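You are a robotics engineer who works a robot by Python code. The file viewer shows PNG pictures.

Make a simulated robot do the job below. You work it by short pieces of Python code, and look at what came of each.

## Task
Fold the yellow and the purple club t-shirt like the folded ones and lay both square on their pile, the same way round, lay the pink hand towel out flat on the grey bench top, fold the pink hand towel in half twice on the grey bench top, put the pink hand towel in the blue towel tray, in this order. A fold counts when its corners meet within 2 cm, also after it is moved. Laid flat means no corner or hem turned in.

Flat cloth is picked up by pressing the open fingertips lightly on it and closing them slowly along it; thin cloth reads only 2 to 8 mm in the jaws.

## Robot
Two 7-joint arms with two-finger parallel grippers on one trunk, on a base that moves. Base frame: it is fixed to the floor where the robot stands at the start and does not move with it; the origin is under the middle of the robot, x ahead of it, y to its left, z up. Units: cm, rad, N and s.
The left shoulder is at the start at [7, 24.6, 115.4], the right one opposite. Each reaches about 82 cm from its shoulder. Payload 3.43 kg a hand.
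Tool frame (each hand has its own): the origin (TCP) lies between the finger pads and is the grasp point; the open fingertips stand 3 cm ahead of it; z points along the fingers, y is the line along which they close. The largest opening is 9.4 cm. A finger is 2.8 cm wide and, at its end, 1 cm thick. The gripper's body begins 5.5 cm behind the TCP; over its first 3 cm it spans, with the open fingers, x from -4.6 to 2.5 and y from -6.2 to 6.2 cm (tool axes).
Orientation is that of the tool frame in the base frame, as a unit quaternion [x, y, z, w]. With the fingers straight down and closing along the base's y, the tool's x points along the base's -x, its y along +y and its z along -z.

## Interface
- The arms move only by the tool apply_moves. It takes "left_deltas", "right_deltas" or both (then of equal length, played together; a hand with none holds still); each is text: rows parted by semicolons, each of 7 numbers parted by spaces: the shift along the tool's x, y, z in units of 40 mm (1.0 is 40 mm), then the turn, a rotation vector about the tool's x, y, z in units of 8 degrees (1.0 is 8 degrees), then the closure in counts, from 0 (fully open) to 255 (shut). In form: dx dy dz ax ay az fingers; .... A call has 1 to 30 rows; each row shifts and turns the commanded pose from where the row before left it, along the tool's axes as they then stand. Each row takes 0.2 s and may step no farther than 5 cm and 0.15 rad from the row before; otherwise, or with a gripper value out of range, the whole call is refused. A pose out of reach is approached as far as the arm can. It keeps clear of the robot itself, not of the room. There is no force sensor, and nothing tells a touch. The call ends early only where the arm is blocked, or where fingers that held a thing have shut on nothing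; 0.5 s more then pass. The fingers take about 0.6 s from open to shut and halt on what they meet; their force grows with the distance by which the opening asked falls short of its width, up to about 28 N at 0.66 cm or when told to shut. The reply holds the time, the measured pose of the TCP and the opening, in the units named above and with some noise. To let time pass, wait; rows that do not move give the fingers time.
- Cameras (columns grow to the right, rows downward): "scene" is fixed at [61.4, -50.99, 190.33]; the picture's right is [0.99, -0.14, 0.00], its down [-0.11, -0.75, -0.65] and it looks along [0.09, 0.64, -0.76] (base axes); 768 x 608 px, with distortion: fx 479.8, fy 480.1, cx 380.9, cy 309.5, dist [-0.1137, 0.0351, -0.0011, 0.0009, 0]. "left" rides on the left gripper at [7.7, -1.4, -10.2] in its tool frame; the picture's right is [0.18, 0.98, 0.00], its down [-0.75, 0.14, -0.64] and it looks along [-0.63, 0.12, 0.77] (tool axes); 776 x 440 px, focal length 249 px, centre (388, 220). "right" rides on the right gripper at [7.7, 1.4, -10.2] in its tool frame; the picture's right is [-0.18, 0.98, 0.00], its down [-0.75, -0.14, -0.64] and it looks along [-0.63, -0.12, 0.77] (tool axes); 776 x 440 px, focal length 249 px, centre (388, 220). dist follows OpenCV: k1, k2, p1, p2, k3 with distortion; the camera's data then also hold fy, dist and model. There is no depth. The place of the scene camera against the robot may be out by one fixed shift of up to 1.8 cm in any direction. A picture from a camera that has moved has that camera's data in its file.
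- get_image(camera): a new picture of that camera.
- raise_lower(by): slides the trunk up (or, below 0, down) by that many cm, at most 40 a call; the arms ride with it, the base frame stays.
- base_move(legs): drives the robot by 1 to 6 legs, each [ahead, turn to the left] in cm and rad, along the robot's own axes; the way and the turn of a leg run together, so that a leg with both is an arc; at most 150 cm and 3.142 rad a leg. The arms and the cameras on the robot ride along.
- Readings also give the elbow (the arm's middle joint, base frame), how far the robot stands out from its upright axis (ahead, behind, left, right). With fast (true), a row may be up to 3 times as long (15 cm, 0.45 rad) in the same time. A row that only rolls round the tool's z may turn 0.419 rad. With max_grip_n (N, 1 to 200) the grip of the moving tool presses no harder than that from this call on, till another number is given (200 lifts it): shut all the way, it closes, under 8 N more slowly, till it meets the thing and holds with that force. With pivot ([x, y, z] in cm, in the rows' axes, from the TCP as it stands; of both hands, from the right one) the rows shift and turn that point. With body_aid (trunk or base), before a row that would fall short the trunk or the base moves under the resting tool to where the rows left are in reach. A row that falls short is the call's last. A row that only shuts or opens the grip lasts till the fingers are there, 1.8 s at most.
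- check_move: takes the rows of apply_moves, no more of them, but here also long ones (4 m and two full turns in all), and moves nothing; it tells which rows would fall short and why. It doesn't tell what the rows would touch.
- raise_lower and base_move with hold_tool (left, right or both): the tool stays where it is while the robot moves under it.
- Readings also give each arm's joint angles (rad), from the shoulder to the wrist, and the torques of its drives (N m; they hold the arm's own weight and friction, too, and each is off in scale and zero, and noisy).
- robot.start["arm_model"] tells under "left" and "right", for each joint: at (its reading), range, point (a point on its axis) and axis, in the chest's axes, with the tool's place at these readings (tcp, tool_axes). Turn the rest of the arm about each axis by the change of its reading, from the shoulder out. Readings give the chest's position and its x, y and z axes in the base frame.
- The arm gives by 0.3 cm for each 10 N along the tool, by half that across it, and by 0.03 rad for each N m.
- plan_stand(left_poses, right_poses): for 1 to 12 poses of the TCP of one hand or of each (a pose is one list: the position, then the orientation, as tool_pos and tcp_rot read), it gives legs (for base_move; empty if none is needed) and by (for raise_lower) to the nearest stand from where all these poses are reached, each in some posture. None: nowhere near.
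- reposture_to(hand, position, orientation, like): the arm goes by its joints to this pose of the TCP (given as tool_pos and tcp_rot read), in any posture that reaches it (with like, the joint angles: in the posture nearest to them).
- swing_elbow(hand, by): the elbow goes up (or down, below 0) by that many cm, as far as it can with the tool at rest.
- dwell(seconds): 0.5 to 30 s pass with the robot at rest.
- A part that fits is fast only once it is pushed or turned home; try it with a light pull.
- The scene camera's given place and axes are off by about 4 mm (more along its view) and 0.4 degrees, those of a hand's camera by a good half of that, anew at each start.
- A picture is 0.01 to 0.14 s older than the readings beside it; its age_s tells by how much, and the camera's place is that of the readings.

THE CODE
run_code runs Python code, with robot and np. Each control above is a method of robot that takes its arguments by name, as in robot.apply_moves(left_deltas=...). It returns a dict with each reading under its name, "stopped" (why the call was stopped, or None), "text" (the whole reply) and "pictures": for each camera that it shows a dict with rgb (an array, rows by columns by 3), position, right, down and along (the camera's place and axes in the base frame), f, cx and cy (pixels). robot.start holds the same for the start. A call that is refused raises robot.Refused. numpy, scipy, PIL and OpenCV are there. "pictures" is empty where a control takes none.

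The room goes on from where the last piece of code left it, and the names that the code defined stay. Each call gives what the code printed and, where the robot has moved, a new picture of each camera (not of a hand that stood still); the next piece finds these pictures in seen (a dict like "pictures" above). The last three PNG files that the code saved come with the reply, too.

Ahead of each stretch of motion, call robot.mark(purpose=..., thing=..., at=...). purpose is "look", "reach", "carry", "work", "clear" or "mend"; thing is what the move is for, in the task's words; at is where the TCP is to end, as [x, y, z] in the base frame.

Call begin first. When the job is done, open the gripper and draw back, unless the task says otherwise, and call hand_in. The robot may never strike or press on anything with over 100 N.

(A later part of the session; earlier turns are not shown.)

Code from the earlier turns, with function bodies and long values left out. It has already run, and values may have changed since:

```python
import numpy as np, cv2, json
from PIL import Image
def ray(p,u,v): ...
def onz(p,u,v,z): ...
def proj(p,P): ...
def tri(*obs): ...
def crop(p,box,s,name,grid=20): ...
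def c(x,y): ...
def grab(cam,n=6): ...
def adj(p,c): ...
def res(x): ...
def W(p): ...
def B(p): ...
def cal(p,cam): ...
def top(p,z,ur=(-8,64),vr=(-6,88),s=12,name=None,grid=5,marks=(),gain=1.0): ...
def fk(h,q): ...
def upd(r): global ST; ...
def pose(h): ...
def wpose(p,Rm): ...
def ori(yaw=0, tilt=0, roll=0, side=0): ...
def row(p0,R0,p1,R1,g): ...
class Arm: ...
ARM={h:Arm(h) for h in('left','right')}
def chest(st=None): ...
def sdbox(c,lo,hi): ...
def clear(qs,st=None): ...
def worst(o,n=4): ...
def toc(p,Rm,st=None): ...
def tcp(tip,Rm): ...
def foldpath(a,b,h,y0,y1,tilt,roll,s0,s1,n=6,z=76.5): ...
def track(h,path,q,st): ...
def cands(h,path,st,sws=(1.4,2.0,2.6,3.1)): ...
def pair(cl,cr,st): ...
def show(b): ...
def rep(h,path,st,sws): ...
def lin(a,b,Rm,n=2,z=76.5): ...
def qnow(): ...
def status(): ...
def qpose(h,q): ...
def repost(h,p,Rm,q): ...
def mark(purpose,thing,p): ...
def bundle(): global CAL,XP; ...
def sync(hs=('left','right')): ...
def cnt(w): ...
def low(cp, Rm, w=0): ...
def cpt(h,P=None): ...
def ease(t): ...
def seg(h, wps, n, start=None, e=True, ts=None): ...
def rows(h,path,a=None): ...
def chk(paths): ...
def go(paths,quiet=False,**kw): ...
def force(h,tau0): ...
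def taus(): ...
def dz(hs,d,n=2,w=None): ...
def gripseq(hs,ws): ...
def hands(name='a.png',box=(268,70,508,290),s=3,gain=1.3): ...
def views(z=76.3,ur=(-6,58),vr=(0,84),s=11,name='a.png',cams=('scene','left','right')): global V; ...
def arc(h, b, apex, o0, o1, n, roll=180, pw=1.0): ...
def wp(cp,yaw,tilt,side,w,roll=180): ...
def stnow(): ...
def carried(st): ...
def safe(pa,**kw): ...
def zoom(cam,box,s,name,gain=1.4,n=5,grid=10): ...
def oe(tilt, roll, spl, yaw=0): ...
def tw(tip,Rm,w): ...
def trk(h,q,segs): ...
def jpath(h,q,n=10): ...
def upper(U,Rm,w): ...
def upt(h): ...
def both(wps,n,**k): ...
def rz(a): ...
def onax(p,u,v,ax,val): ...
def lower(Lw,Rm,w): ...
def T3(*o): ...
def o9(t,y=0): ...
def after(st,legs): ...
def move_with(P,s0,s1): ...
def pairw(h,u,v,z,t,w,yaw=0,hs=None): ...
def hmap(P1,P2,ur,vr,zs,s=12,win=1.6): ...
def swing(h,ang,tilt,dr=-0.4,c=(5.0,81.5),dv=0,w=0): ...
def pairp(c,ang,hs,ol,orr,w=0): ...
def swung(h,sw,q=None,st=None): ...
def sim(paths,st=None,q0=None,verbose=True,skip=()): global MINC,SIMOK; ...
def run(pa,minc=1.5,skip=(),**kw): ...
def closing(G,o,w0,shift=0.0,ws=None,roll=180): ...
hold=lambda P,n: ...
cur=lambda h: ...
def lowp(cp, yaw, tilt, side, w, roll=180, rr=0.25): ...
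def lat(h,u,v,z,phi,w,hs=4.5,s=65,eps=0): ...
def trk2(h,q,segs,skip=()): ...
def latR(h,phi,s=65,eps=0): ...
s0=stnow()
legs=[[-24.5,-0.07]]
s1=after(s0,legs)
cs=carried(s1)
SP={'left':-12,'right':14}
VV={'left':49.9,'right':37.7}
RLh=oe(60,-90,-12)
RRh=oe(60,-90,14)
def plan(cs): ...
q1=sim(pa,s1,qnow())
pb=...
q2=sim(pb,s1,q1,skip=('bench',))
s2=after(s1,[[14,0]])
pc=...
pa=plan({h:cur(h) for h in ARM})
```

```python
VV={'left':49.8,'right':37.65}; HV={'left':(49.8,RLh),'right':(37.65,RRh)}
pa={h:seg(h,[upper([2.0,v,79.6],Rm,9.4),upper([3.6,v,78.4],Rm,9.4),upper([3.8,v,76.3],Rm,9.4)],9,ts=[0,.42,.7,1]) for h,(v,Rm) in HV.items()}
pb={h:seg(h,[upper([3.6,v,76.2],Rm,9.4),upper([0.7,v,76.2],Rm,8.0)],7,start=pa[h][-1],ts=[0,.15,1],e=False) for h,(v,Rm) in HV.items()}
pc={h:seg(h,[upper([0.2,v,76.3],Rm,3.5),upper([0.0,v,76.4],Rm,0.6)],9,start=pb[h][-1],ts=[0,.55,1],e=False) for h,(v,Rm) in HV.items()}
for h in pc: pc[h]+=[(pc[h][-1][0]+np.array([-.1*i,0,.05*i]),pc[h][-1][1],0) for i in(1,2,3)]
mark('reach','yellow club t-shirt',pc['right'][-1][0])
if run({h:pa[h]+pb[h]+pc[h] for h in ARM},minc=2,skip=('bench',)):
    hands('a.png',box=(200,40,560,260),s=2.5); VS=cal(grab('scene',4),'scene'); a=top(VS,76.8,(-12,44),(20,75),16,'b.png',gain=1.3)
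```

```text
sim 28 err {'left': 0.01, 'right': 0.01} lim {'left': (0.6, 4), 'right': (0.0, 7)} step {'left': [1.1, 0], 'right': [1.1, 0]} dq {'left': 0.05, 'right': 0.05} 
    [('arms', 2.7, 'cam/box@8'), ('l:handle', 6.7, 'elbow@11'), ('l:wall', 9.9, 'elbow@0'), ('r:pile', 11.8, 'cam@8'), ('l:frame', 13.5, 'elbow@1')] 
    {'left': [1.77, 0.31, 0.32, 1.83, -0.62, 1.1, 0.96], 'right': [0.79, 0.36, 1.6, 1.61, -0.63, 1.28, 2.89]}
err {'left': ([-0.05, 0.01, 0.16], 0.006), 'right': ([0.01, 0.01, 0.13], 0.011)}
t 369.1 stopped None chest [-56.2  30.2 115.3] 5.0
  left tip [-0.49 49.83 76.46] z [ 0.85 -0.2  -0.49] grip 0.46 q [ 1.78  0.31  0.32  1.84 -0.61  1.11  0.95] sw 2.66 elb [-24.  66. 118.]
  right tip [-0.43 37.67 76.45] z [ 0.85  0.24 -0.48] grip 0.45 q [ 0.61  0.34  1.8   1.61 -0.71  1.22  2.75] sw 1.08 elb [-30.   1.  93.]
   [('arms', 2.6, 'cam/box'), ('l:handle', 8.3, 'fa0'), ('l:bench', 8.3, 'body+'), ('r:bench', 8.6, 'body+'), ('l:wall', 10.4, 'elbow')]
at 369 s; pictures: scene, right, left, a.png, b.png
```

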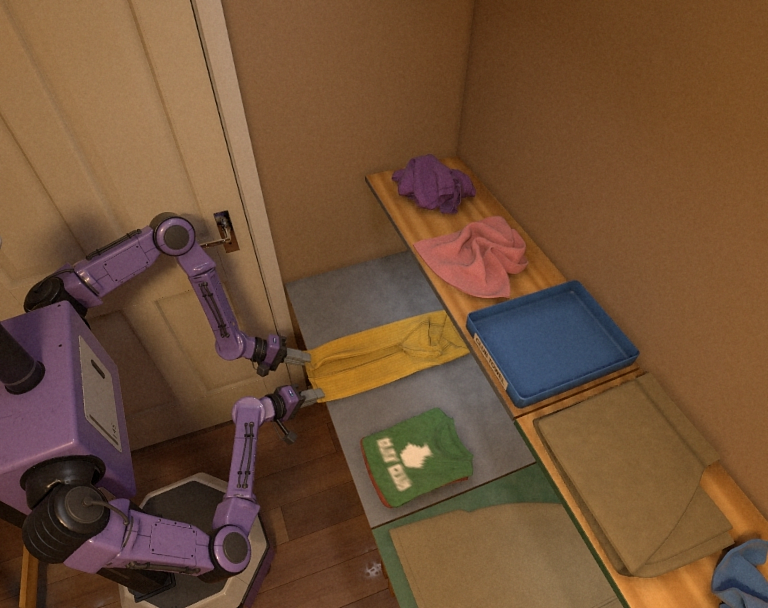

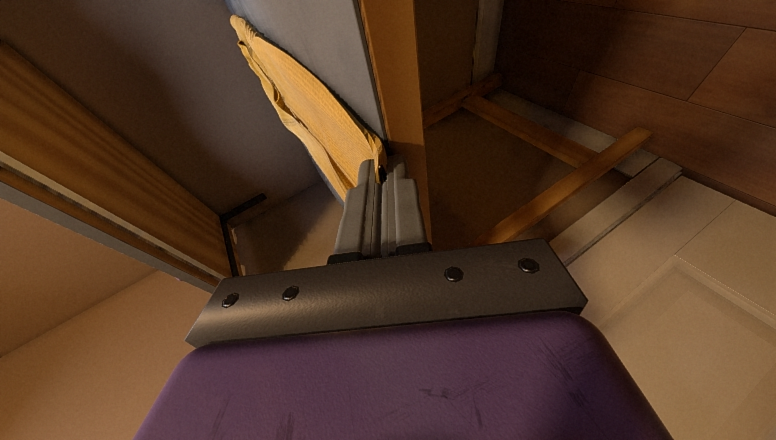

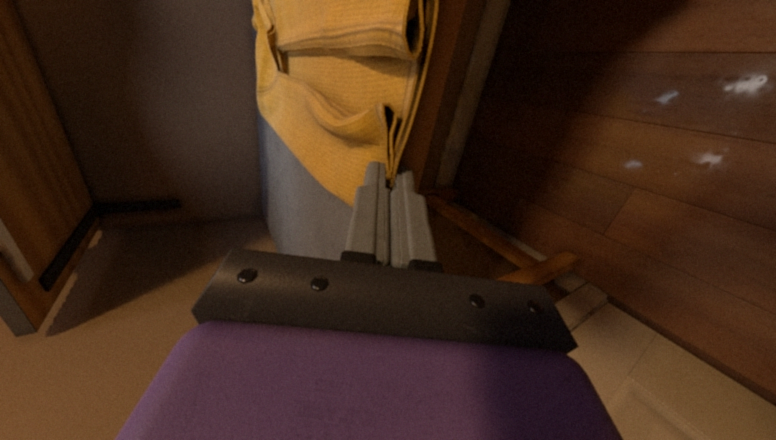

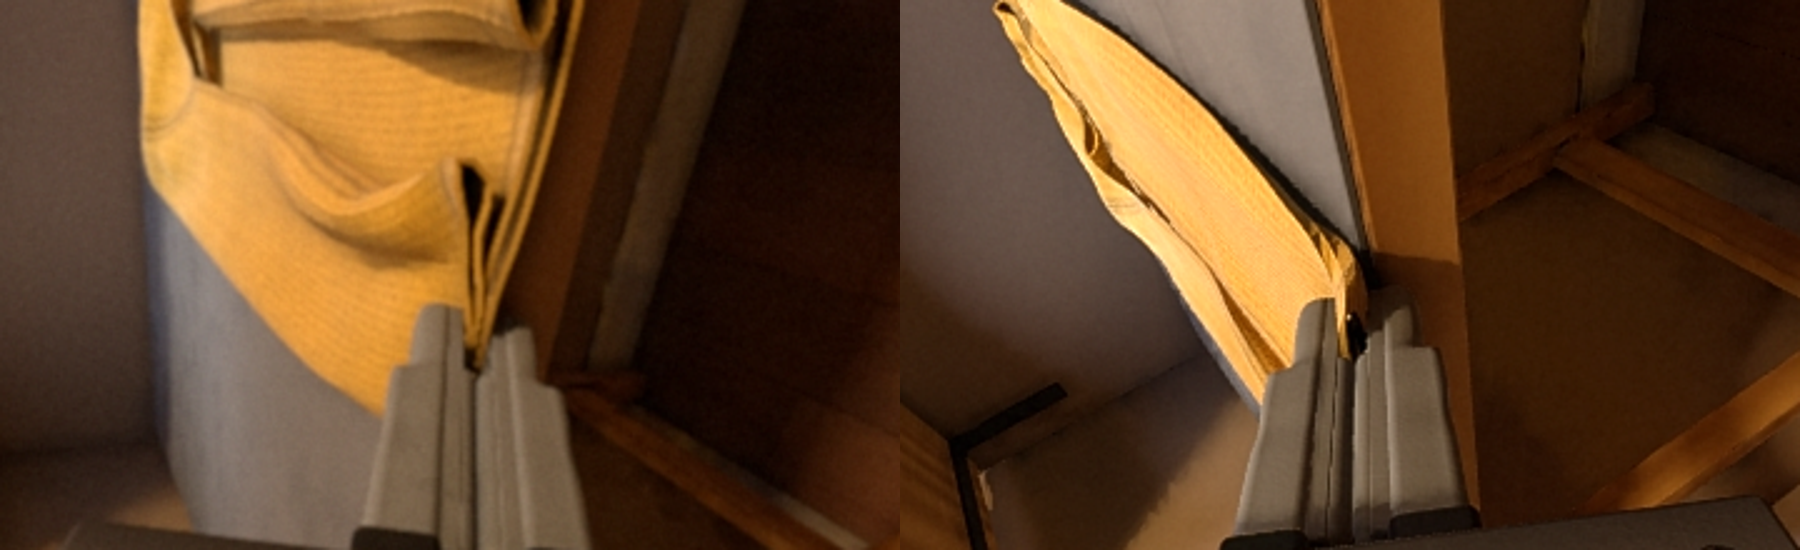

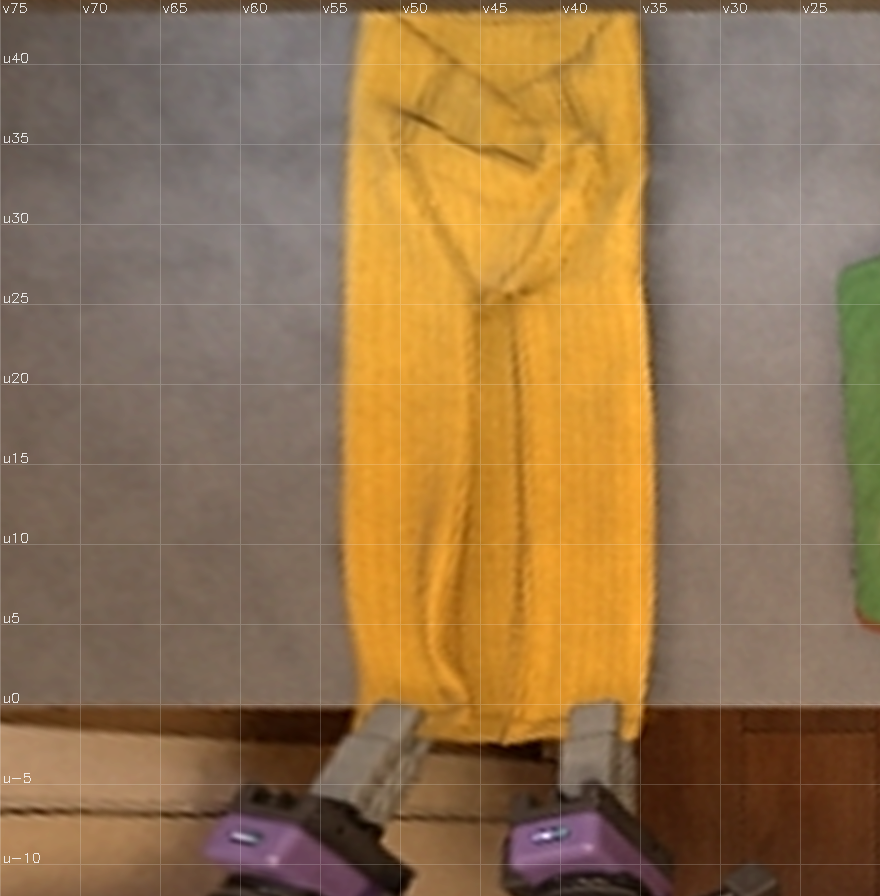

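```python
pa=both([(-5,0,79.5,52,0),(-11,0,87,32,0),(-14,0,94.5,15,0),(-17.5,0,95.0,2,0)],24)
mark('work','yellow club t-shirt',pa['right'][-1][0])
if run(pa,minc=2,skip=('bench',)):
    VS=cal(grab('scene',6),'scene'); a=top(VS,77,(-20,30),(25,62),22,'a.png',gain=1.3)
```

```text
sim 24 err {'left': 0.01, 'right': 0.01} lim {'left': (0.13, 1), 'right': (0.27, 7)} step {'left': [1.7, 0.059], 'right': [1.7, 0.059]} dq {'left': 0.14, 'right': 0.07} 
    [('arms', 2.7, 'cam/box@0'), ('l:handle', 8.2, 'fa0@1'), ('l:wall', 9.0, 'elbow@7'), ('r:chest', 13.3, 'elbow@0'), ('l:frame', 13.5, 'elbow@1')] 
    {'left': [2.84, -0.01, 0.12, 2.23, 0.5, -0.69, 1.51], 'right': [0.97, 0.27, 2.13, 2.0, 0.22, 2.36, 2.2]}
err {'left': ([-0.09, 0.03, 0.08], 0.005), 'right': ([-0.07, 0.03, 0.02], 0.002)}
t 374.4 stopped None chest [-56.2  30.3 115.3] 5.0
  left tip [-17.6   49.81  95.08] z [ 0.03 -0.21 -0.98] grip 0.43 q [ 2.84  0.01  0.13  2.23  0.48 -0.7   1.53] sw 3.13 elb [-40.  56. 142.]
  right tip [-17.58  37.68  95.02] z [ 0.03  0.24 -0.97] grip 0.43 q [0.97 0.27 2.13 2.   0.22 2.37 2.2 ] sw 1.07 elb [-22.   3. 100.]
   [('arms', 2.7, 'cam/box'), ('l:chest', 16.7, 'fa1'), ('l:handle', 16.9, 'box'), ('r:chest', 17.6, 'elbow'), ('l:wall', 19.9, 'elbow')]
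at 376 s; pictures: scene, right, left, a.png
```

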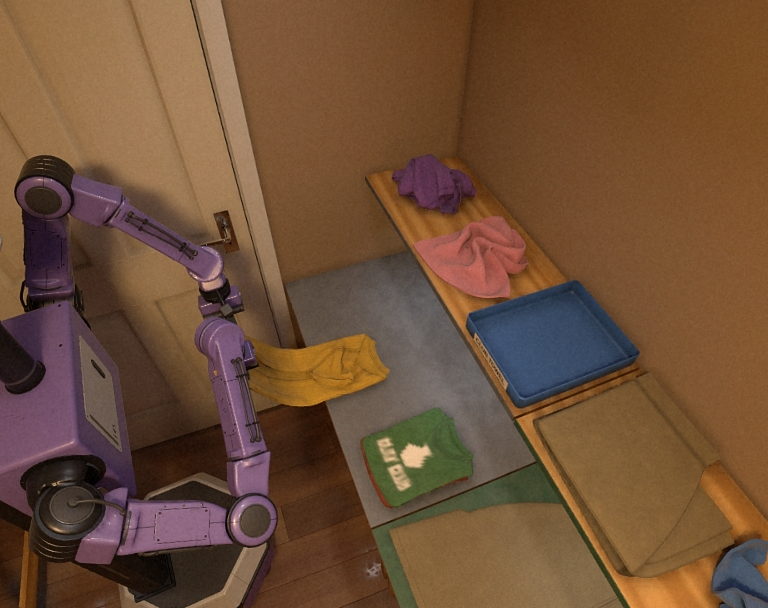

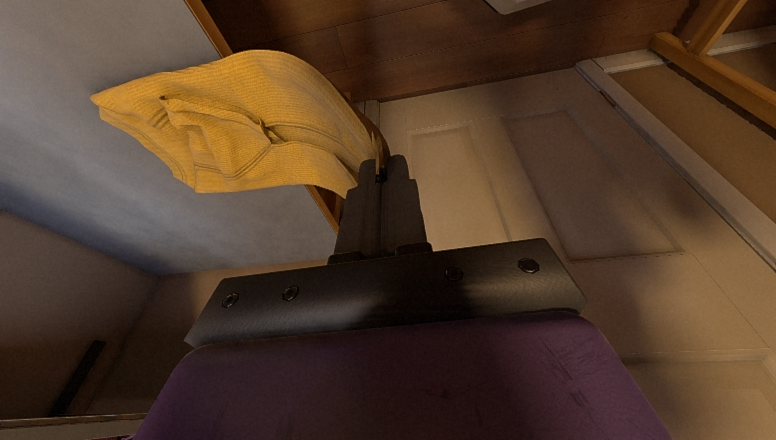

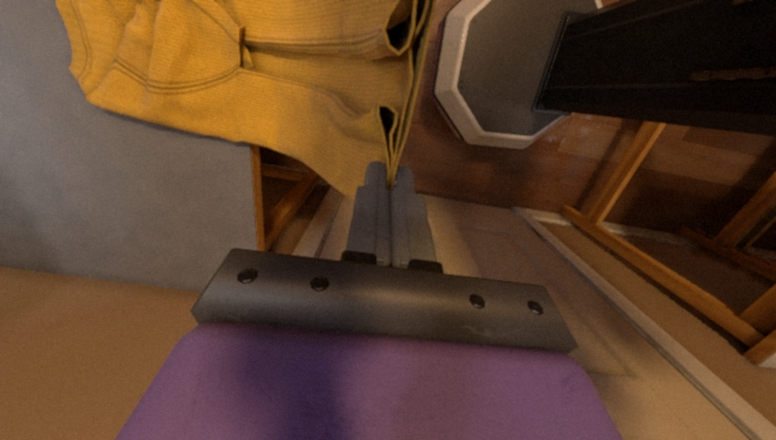

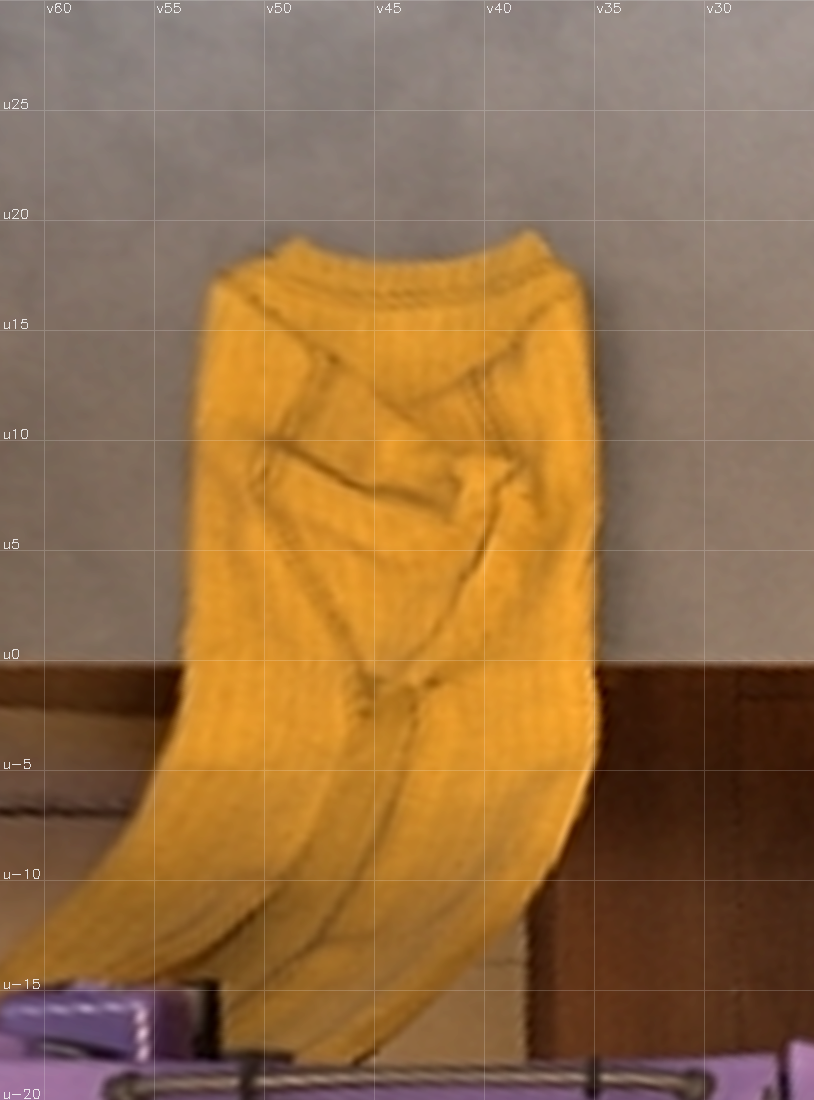

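```python
import inspect, linecache
status()
```

```text
t 374.4 stopped None chest [-56.2  30.3 115.3] 5.0
  left tip [-17.6   49.81  95.08] z [ 0.03 -0.21 -0.98] grip 0.43 q [ 2.84  0.01  0.13  2.23  0.48 -0.7   1.53] sw 3.13 elb [-40.  56. 142.]
  right tip [-17.58  37.68  95.02] z [ 0.03  0.24 -0.97] grip 0.43 q [0.97 0.27 2.13 2.   0.22 2.37 2.2 ] sw 1.07 elb [-22.   3. 100.]
   [('arms', 2.7, 'cam/box'), ('l:chest', 16.7, 'fa1'), ('l:handle', 16.9, 'box'), ('r:chest', 17.6, 'elbow'), ('l:wall', 19.9, 'elbow')]
at 376 s; pictures: none, as the robot has not moved
```

```python
VS=cal(grab('scene',4),'scene'); Image.fromarray(VS['rgb']).resize((1536,1216),Image.BICUBIC).save('a.png'); top(VS,76.6,(-20,44),(0,75),14,'b.png',gain=1.3)
Image.fromarray(np.hstack([grab('left',3)['rgb'],grab('right',3)['rgb']])).save('c.png')
```

```text
at 382 s; pictures: a.png, b.png, c.png
```

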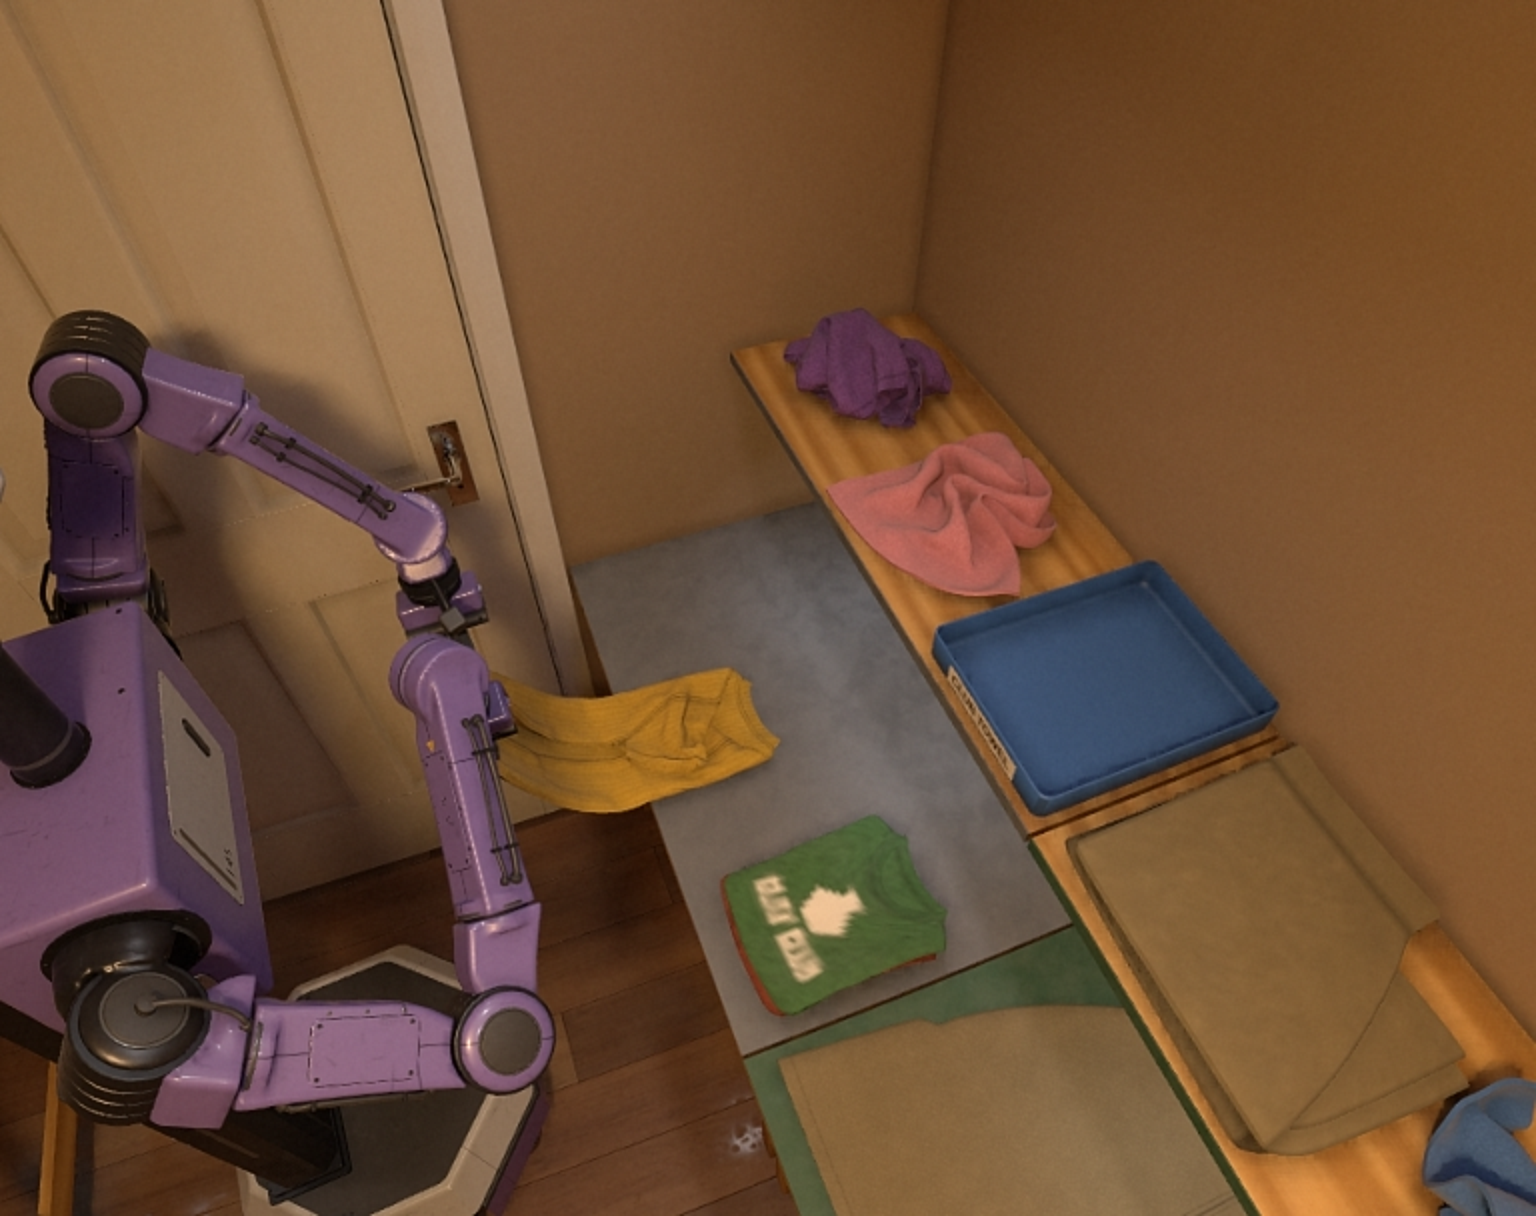

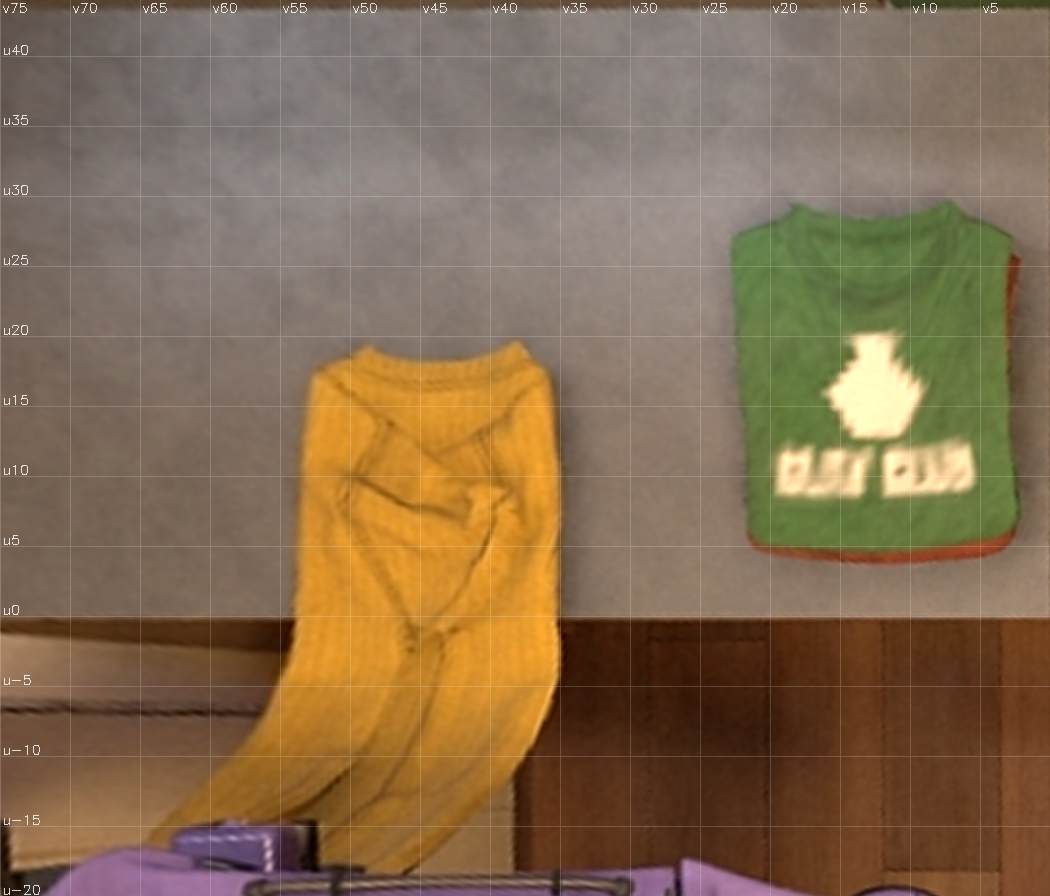

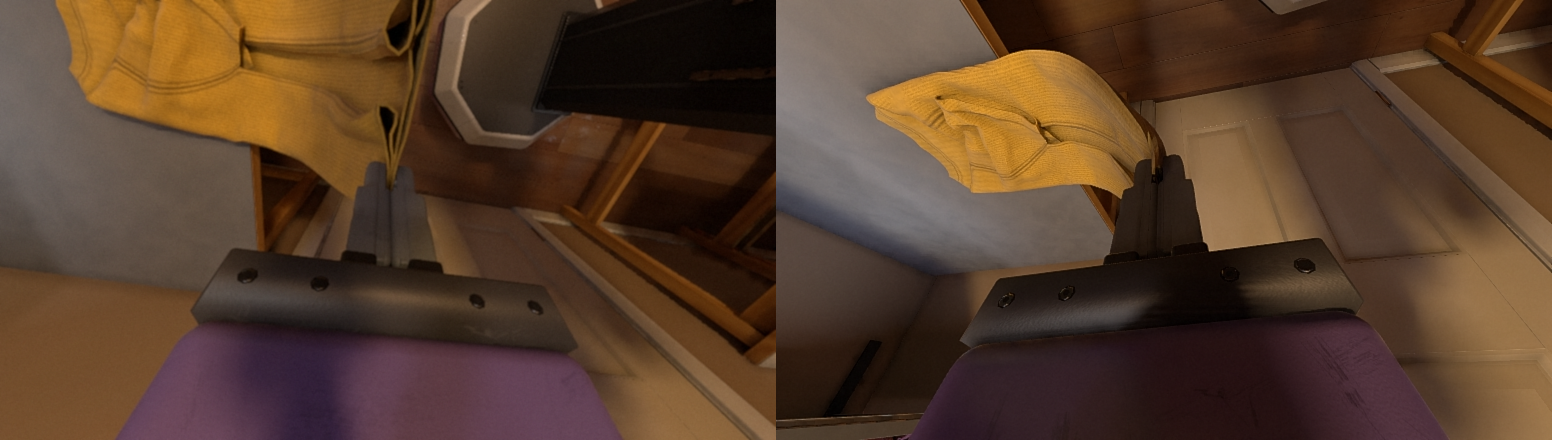

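```python
pa=both([(-14.5,-0.3,96.6,2,0),(-11,-0.7,97.3,2,0)],6)
s0=stnow(); s1=after(s0,[[16,0]]); print(np.round(s1,1))
q1=sim(pa,skip=('bench',))
st_={h:move_with(pa[h][-1],s0,s1) for h in ARM}
pb={h:seg(h,[tw([u,VV[h]+dv,z],oe(t,-90,SP[h]),w) for u,dv,z,t,w in [(10,0.05,92,-3,0),(13.3,0.1,86,-8,0),(14.6,0.1,81.5,-12,0),(15.2,0.1,78.6,-20,0)]],16,start=st_[h]) for h in ARM}
q2=sim(pb,s1,q1,skip=('bench',))
pc={h:seg(h,[tw([16.6,VV[h]+.1,78.7],oe(-17,-90,SP[h]),2.2),tw([19.8,VV[h]+.1,78.6],oe(-5,-90,SP[h]),2.2),tw([20.5,VV[h]+.1,83],oe(8,-90,SP[h]),2.6)],12,start=pb[h][-1],ts=[0,.3,.68,1],e=False) for h in ARM}
q3=sim(pc,s1,q2,skip=('bench',))
```

```text
[-40.2  31.7   5.  115.3]
sim 6 err {'left': 0.01, 'right': 0.01} lim {'left': (0.13, 1), 'right': (0.38, 3)} step {'left': [1.5, 0], 'right': [1.5, 0]} dq {'left': 0.06, 'right': 0.04} 
    [('arms', 2.7, 'cam/box@4'), ('l:chest', 16.3, 'elbow@5'), ('l:handle', 17.0, 'box@0'), ('r:chest', 17.8, 'elbow@0'), ('l:wall', 20.1, 'elbow@0')] 
    {'left': [2.74, -0.04, 0.13, 1.96, 0.51, -0.87, 1.64], 'right': [1.07, 0.27, 2.19, 1.8, 0.29, 2.34, 2.06]}
sim 16 err {'left': 0, 'right': 0.01} lim {'left': (0.26, 1), 'right': (0.32, 2)} step {'left': [2.0, 0.046], 'right': [2.0, 0.046]} dq {'left': 0.11, 'right': 0.12} 
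    [('arms', 2.7, 'cam/box@1'), ('l:shelf', 5.2, 'wrist@13'), ('r:shelf', 5.4, 'wrist@13'), ('r:pile', 8.9, 'cam@15'), ('r:tray', 10.2, 'wrist@13')] 
    {'left': [1.69, -0.1, 0.08, 0.74, 0.61, -1.54, 2.02], 'right': [1.07, -0.08, 2.24, 0.6, 0.47, 2.0, 1.57]}
sim 12 err {'left': 0.01, 'right': 0.01} lim {'left': (0.29, 2), 'right': (0.3, 3)} step {'left': [1.6, 0.059], 'right': [1.6, 0.059]} dq {'left': 0.12, 'right': 0.11} 
    [('arms', 2.7, 'cam/box@1'), ('l:shelf', 4.7, 'wrist@5'), ('r:shelf', 4.8, 'wrist@5'), ('r:pile', 8.9, 'cam@0'), ('r:tray', 9.8, 'wrist@5')] 
    {'left': [2.04, -0.1, 0.08, 1.25, 0.5, -0.77, 1.57], 'right': [0.96, 0.11, 2.23, 1.14, 0.28, 1.78, 1.84]}
at 382 s; pictures: none, as the robot has not moved
```

```python
mark('work','yellow club t-shirt',[15,37.8,82])
run(pa,skip=('bench',),quiet=True)
upd(robot.base_move(legs=[[16,0]])); upd(robot.dwell(seconds=0.5)); sync()
pa=both([(10,0.05,92,-3,0),(13.3,0.1,86,-8,0),(14.6,0.1,81.5,-12,0)],13)
run(pa,skip=('bench',))
VS=cal(grab('scene',4),'scene'); top(VS,77,(-12,32),(20,70),18,'a.png',gain=1.3)
VL=cal(grab('left',4),'left'); VR=cal(grab('right',4),'right')
a=top(VL,76.5,(-8,26),(30,60),22,gain=1.4); b=top(VR,76.8,(-8,26),(30,60),22,gain=2)
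Image.fromarray(np.hstack([a,b])).save('b.png')
```

```text
sim 6 err {'left': 0.01, 'right': 0.01} lim {'left': (0.13, 1), 'right': (0.38, 3)} step {'left': [1.5, 0], 'right': [1.5, 0]} dq {'left': 0.06, 'right': 0.04} 
    [('arms', 2.7, 'cam/box@4'), ('l:chest', 16.3, 'elbow@5'), ('l:handle', 17.0, 'box@0'), ('r:chest', 17.8, 'elbow@0'), ('l:wall', 20.1, 'elbow@0')] 
    {'left': [2.74, -0.04, 0.13, 1.96, 0.51, -0.87, 1.64], 'right': [1.07, 0.27, 2.19, 1.8, 0.29, 2.34, 2.06]}
sim 13 err {'left': 0, 'right': 0.01} lim {'left': (0.26, 1), 'right': (0.34, 3)} step {'left': [2.0, 0.025], 'right': [2.0, 0.024]} dq {'left': 0.08, 'right': 0.08} 
    [('arms', 2.7, 'cam/box@1'), ('l:shelf', 5.6, 'wrist@12'), ('r:shelf', 5.7, 'wrist@12'), ('r:tray', 10.4, 'wrist@11'), ('r:pile', 11.6, 'cam@12')] 
    {'left': [1.95, -0.1, 0.07, 1.14, 0.55, -1.21, 1.83], 'right': [0.98, 0.07, 2.22, 1.03, 0.4, 2.03, 1.74]}
err {'left': ([0.04, 0.02, -0.02], 0.007), 'right': ([0.02, 0.03, 0.01], 0.004)}
t 389.7 stopped None chest [-40.   31.7 115.3] 4.9
  left tip [14.65 49.92 81.48] z [-0.2  -0.21 -0.96] grip 0.43 q [ 1.96 -0.1   0.07  1.14  0.55 -1.2   1.82] sw -3.14 elb [ -7.  56. 124.]
  right tip [14.63 37.79 81.51] z [-0.2   0.24 -0.95] grip 0.43 q [0.98 0.08 2.21 1.04 0.42 2.02 1.75] sw 0.9 elb [ -6.  10. 101.]
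   [('arms', 2.7, 'cam/box'), ('l:shelf', 5.7, 'wrist'), ('r:shelf', 5.8, 'wrist'), ('r:tray', 10.5, 'wrist'), ('r:pile', 11.6, 'cam')]
at 392 s; pictures: scene, right, left, a.png, b.png
```

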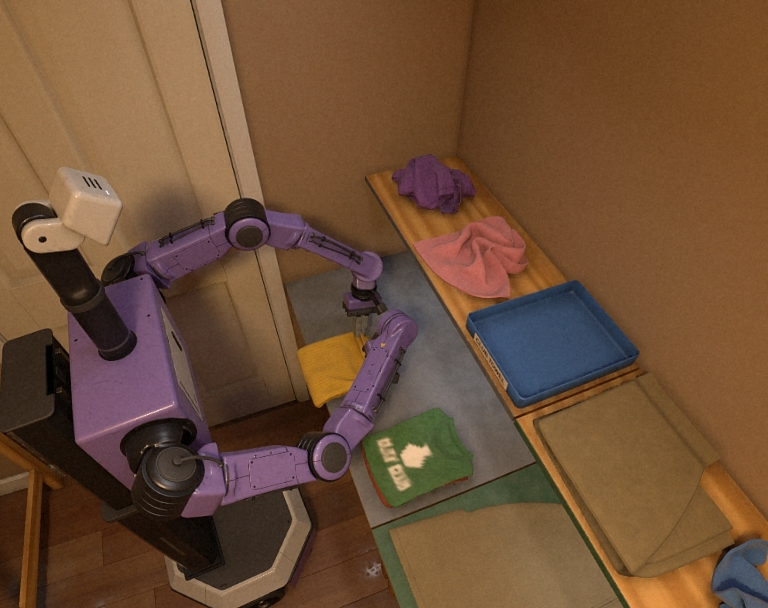

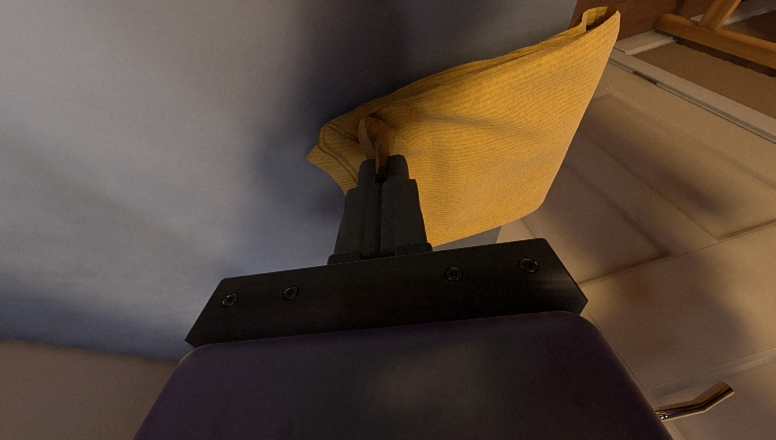

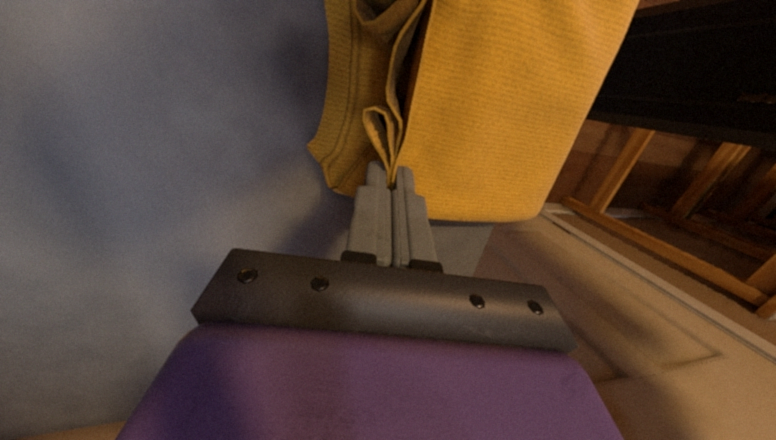

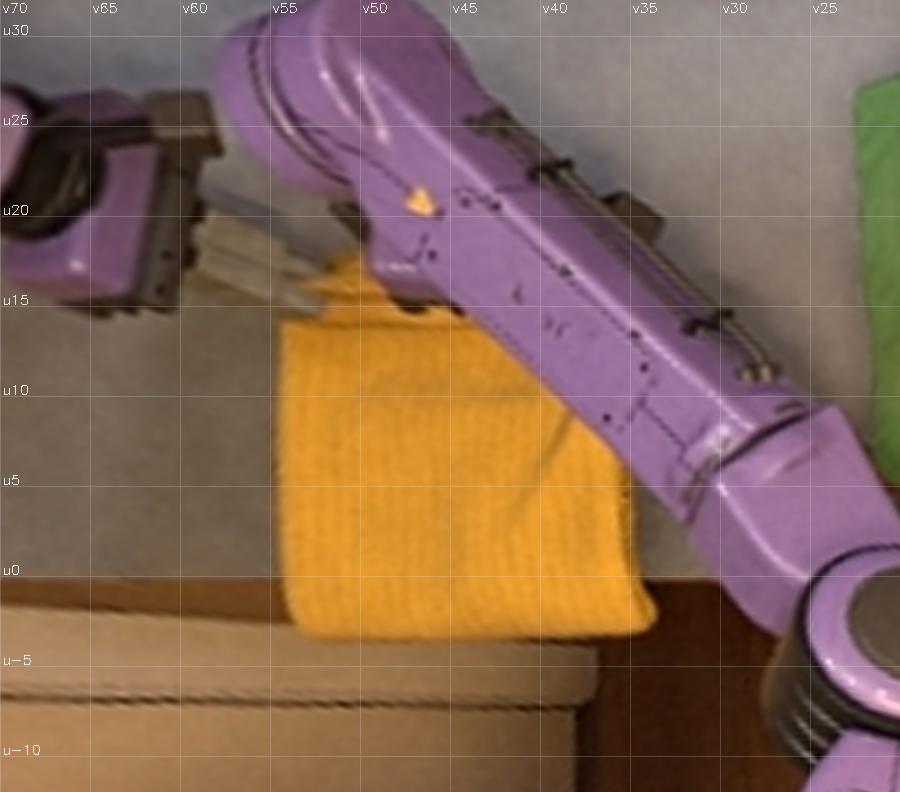

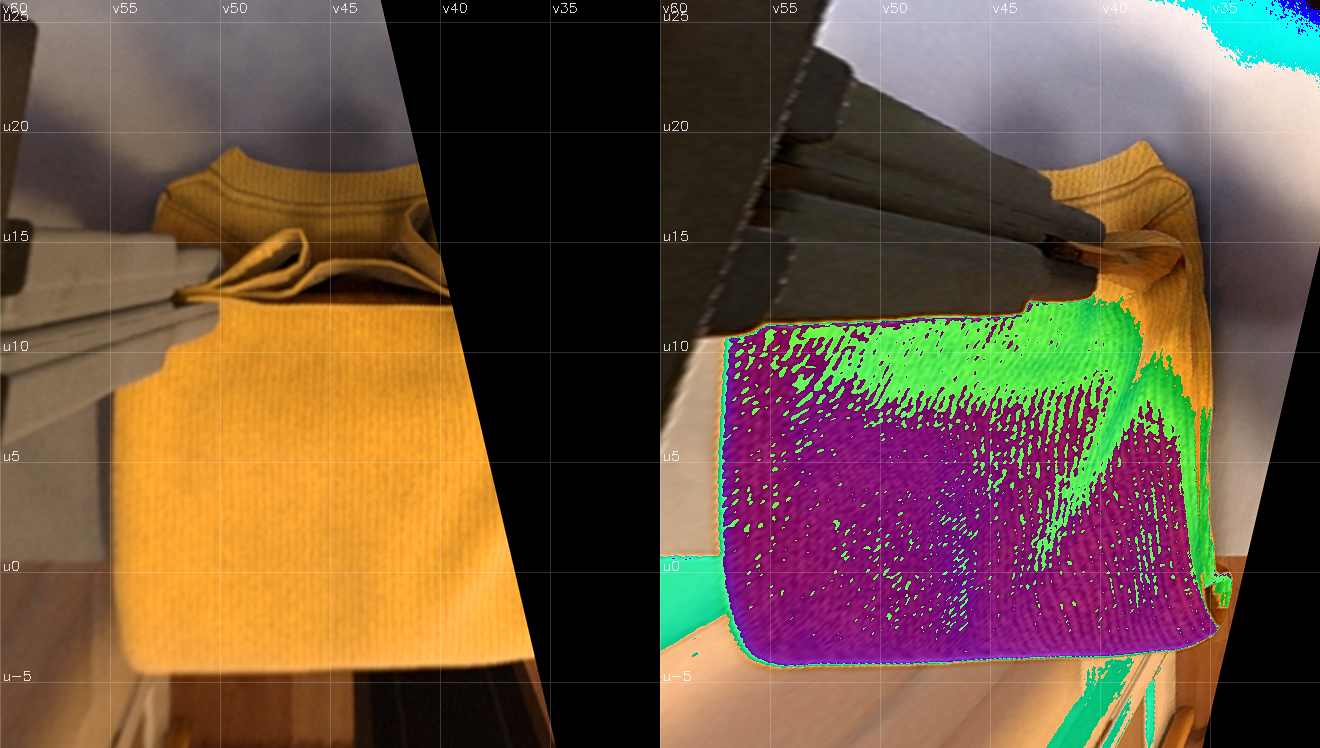

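```python
pa=both([(14.8,0.25,78.6,-20,0)],5)
pb={h:pa[h]+seg(h,[tw([16.1,VV[h]+.25,78.7],oe(-17,-90,SP[h]),2.2),tw([19.4,VV[h]+.25,78.6],oe(-5,-90,SP[h]),2.2),tw([20,VV[h]+.25,83.5],oe(8,-90,SP[h]),2.6)],12,start=pa[h][-1],ts=[0,.3,.68,1],e=False) for h in ARM}
mark('work','yellow club t-shirt',pa['right'][-1][0])
run(pb,skip=('bench',))
VL=cal(grab('left',4),'left'); VR=cal(grab('right',4),'right')
a=top(VL,77.5,(-8,26),(30,60),22,gain=1.4); b=top(VR,77.5,(-8,26),(30,60),22,gain=1.6)
Image.fromarray(np.hstack([a,b])).save('a.png')
```

```text
sim 17 err {'left': 0.01, 'right': 0.01} lim {'left': (0.29, 2), 'right': (0.33, 3)} step {'left': [1.8, 0.059], 'right': [1.8, 0.059]} dq {'left': 0.12, 'right': 0.11} 
    [('arms', 2.7, 'cam/box@11'), ('l:shelf', 4.9, 'wrist@10'), ('r:shelf', 5.1, 'wrist@11'), ('r:pile', 8.9, 'cam@4'), ('r:tray', 10.1, 'wrist@11')] 
    {'left': [2.08, -0.1, 0.08, 1.3, 0.5, -0.75, 1.56], 'right': [0.97, 0.13, 2.21, 1.19, 0.29, 1.8, 1.86]}
err {'left': ([0.03, -0.03, 0.0], 0.005), 'right': ([-0.05, -0.05, 0.01], 0.006)}
t 396.7 stopped None chest [-40.1  31.6 115.3] 4.9
  left tip [20.02 50.02 83.5 ] z [ 0.13 -0.21 -0.97] grip 2.65 q [ 2.07 -0.09  0.08  1.3   0.49 -0.76  1.56] sw -3.14 elb [ -8.  56. 127.]
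  right tip [19.97 37.84 83.51] z [ 0.14  0.24 -0.96] grip 2.52 q [1.   0.16 2.14 1.2  0.37 1.75 1.91] sw 0.99 elb [ -6.   8. 101.]
   [('arms', 2.8, 'cam/box'), ('l:shelf', 6.8, 'wrist'), ('r:shelf', 7.0, 'wrist'), ('r:tray', 11.3, 'wrist'), ('r:pile', 13.2, 'cam')]
at 397 s; pictures: scene, right, left, a.png
```

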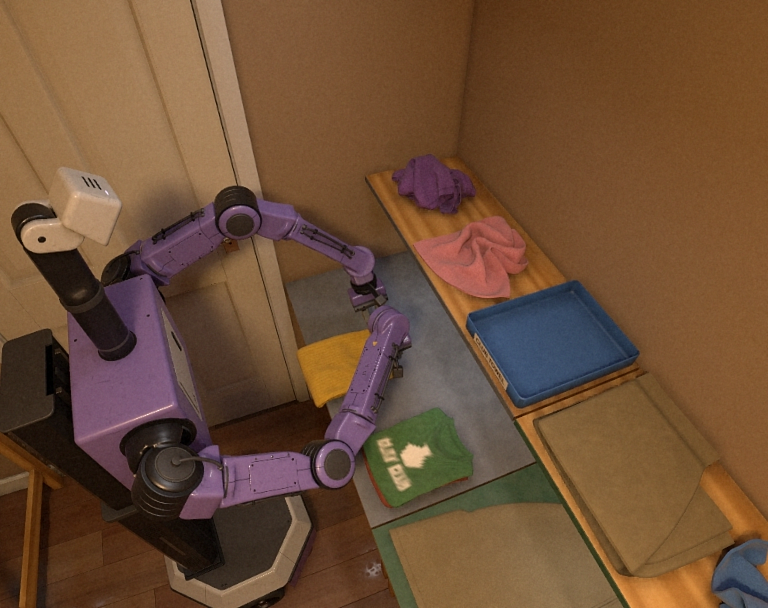

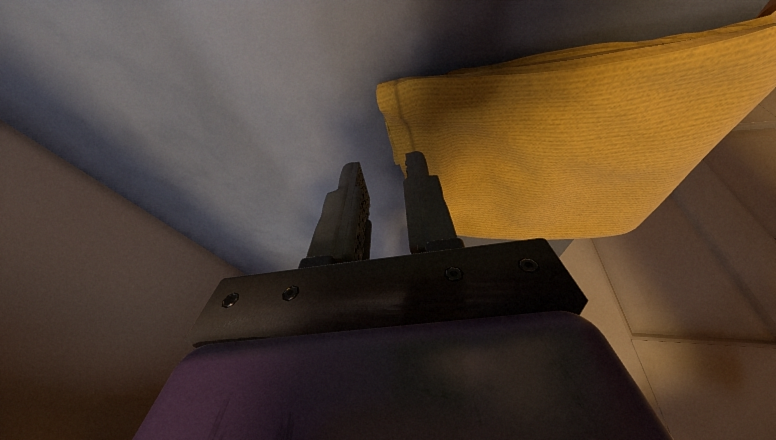

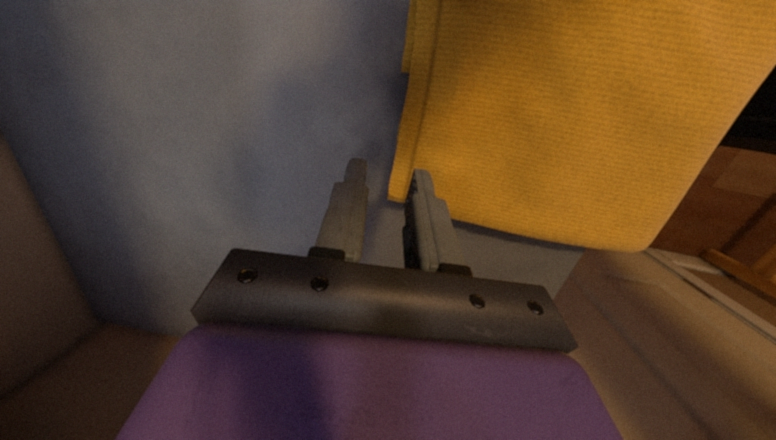

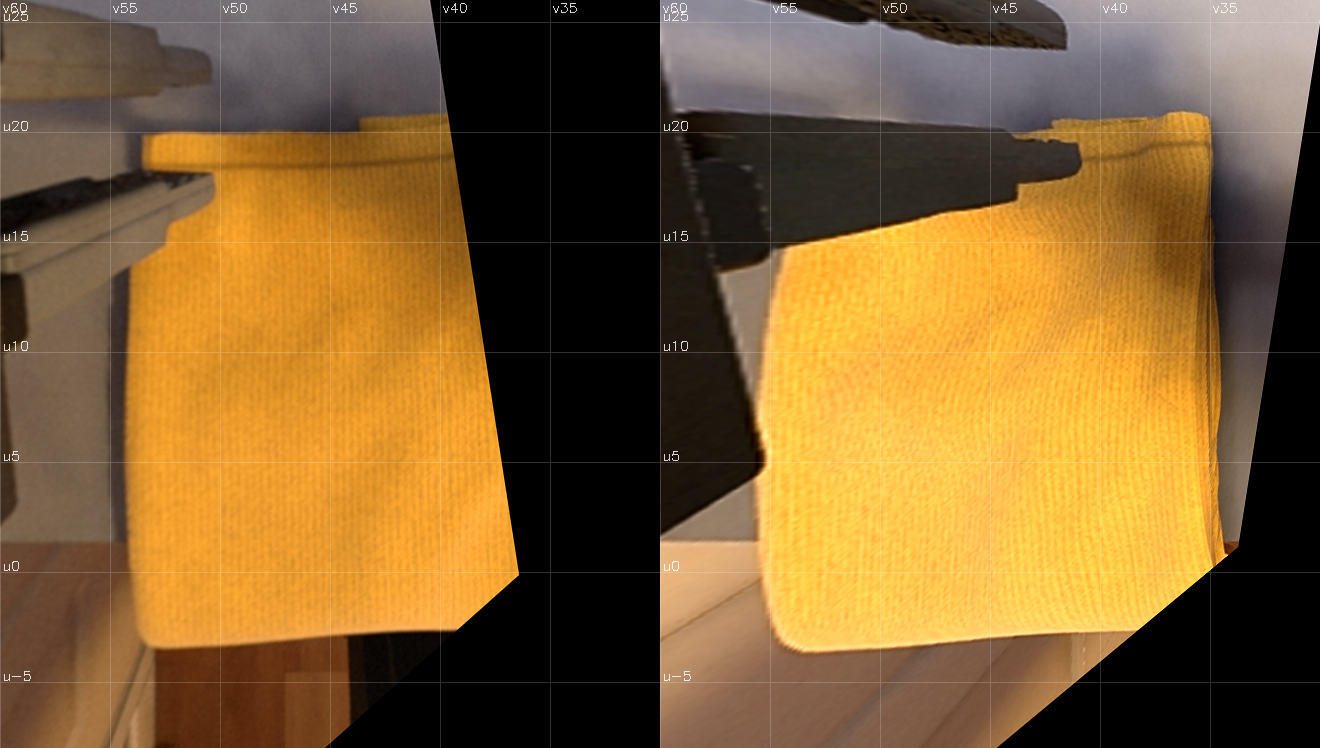

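```python
VR=zoom('right',(340,40,560,220),5,'a.png',2.2,6); VL=zoom('left',(340,0,520,230),4,'b.png',1.8,6)
print(VR['position'],B(VR['position']),B(VL['position']))
```

```text
[72.27803319  9.80267891 94.22438735] [16.94403079 27.13333987 94.22438735] [19.31547963 45.10718693 98.18561087]
at 397 s; pictures: a.png, b.png
```

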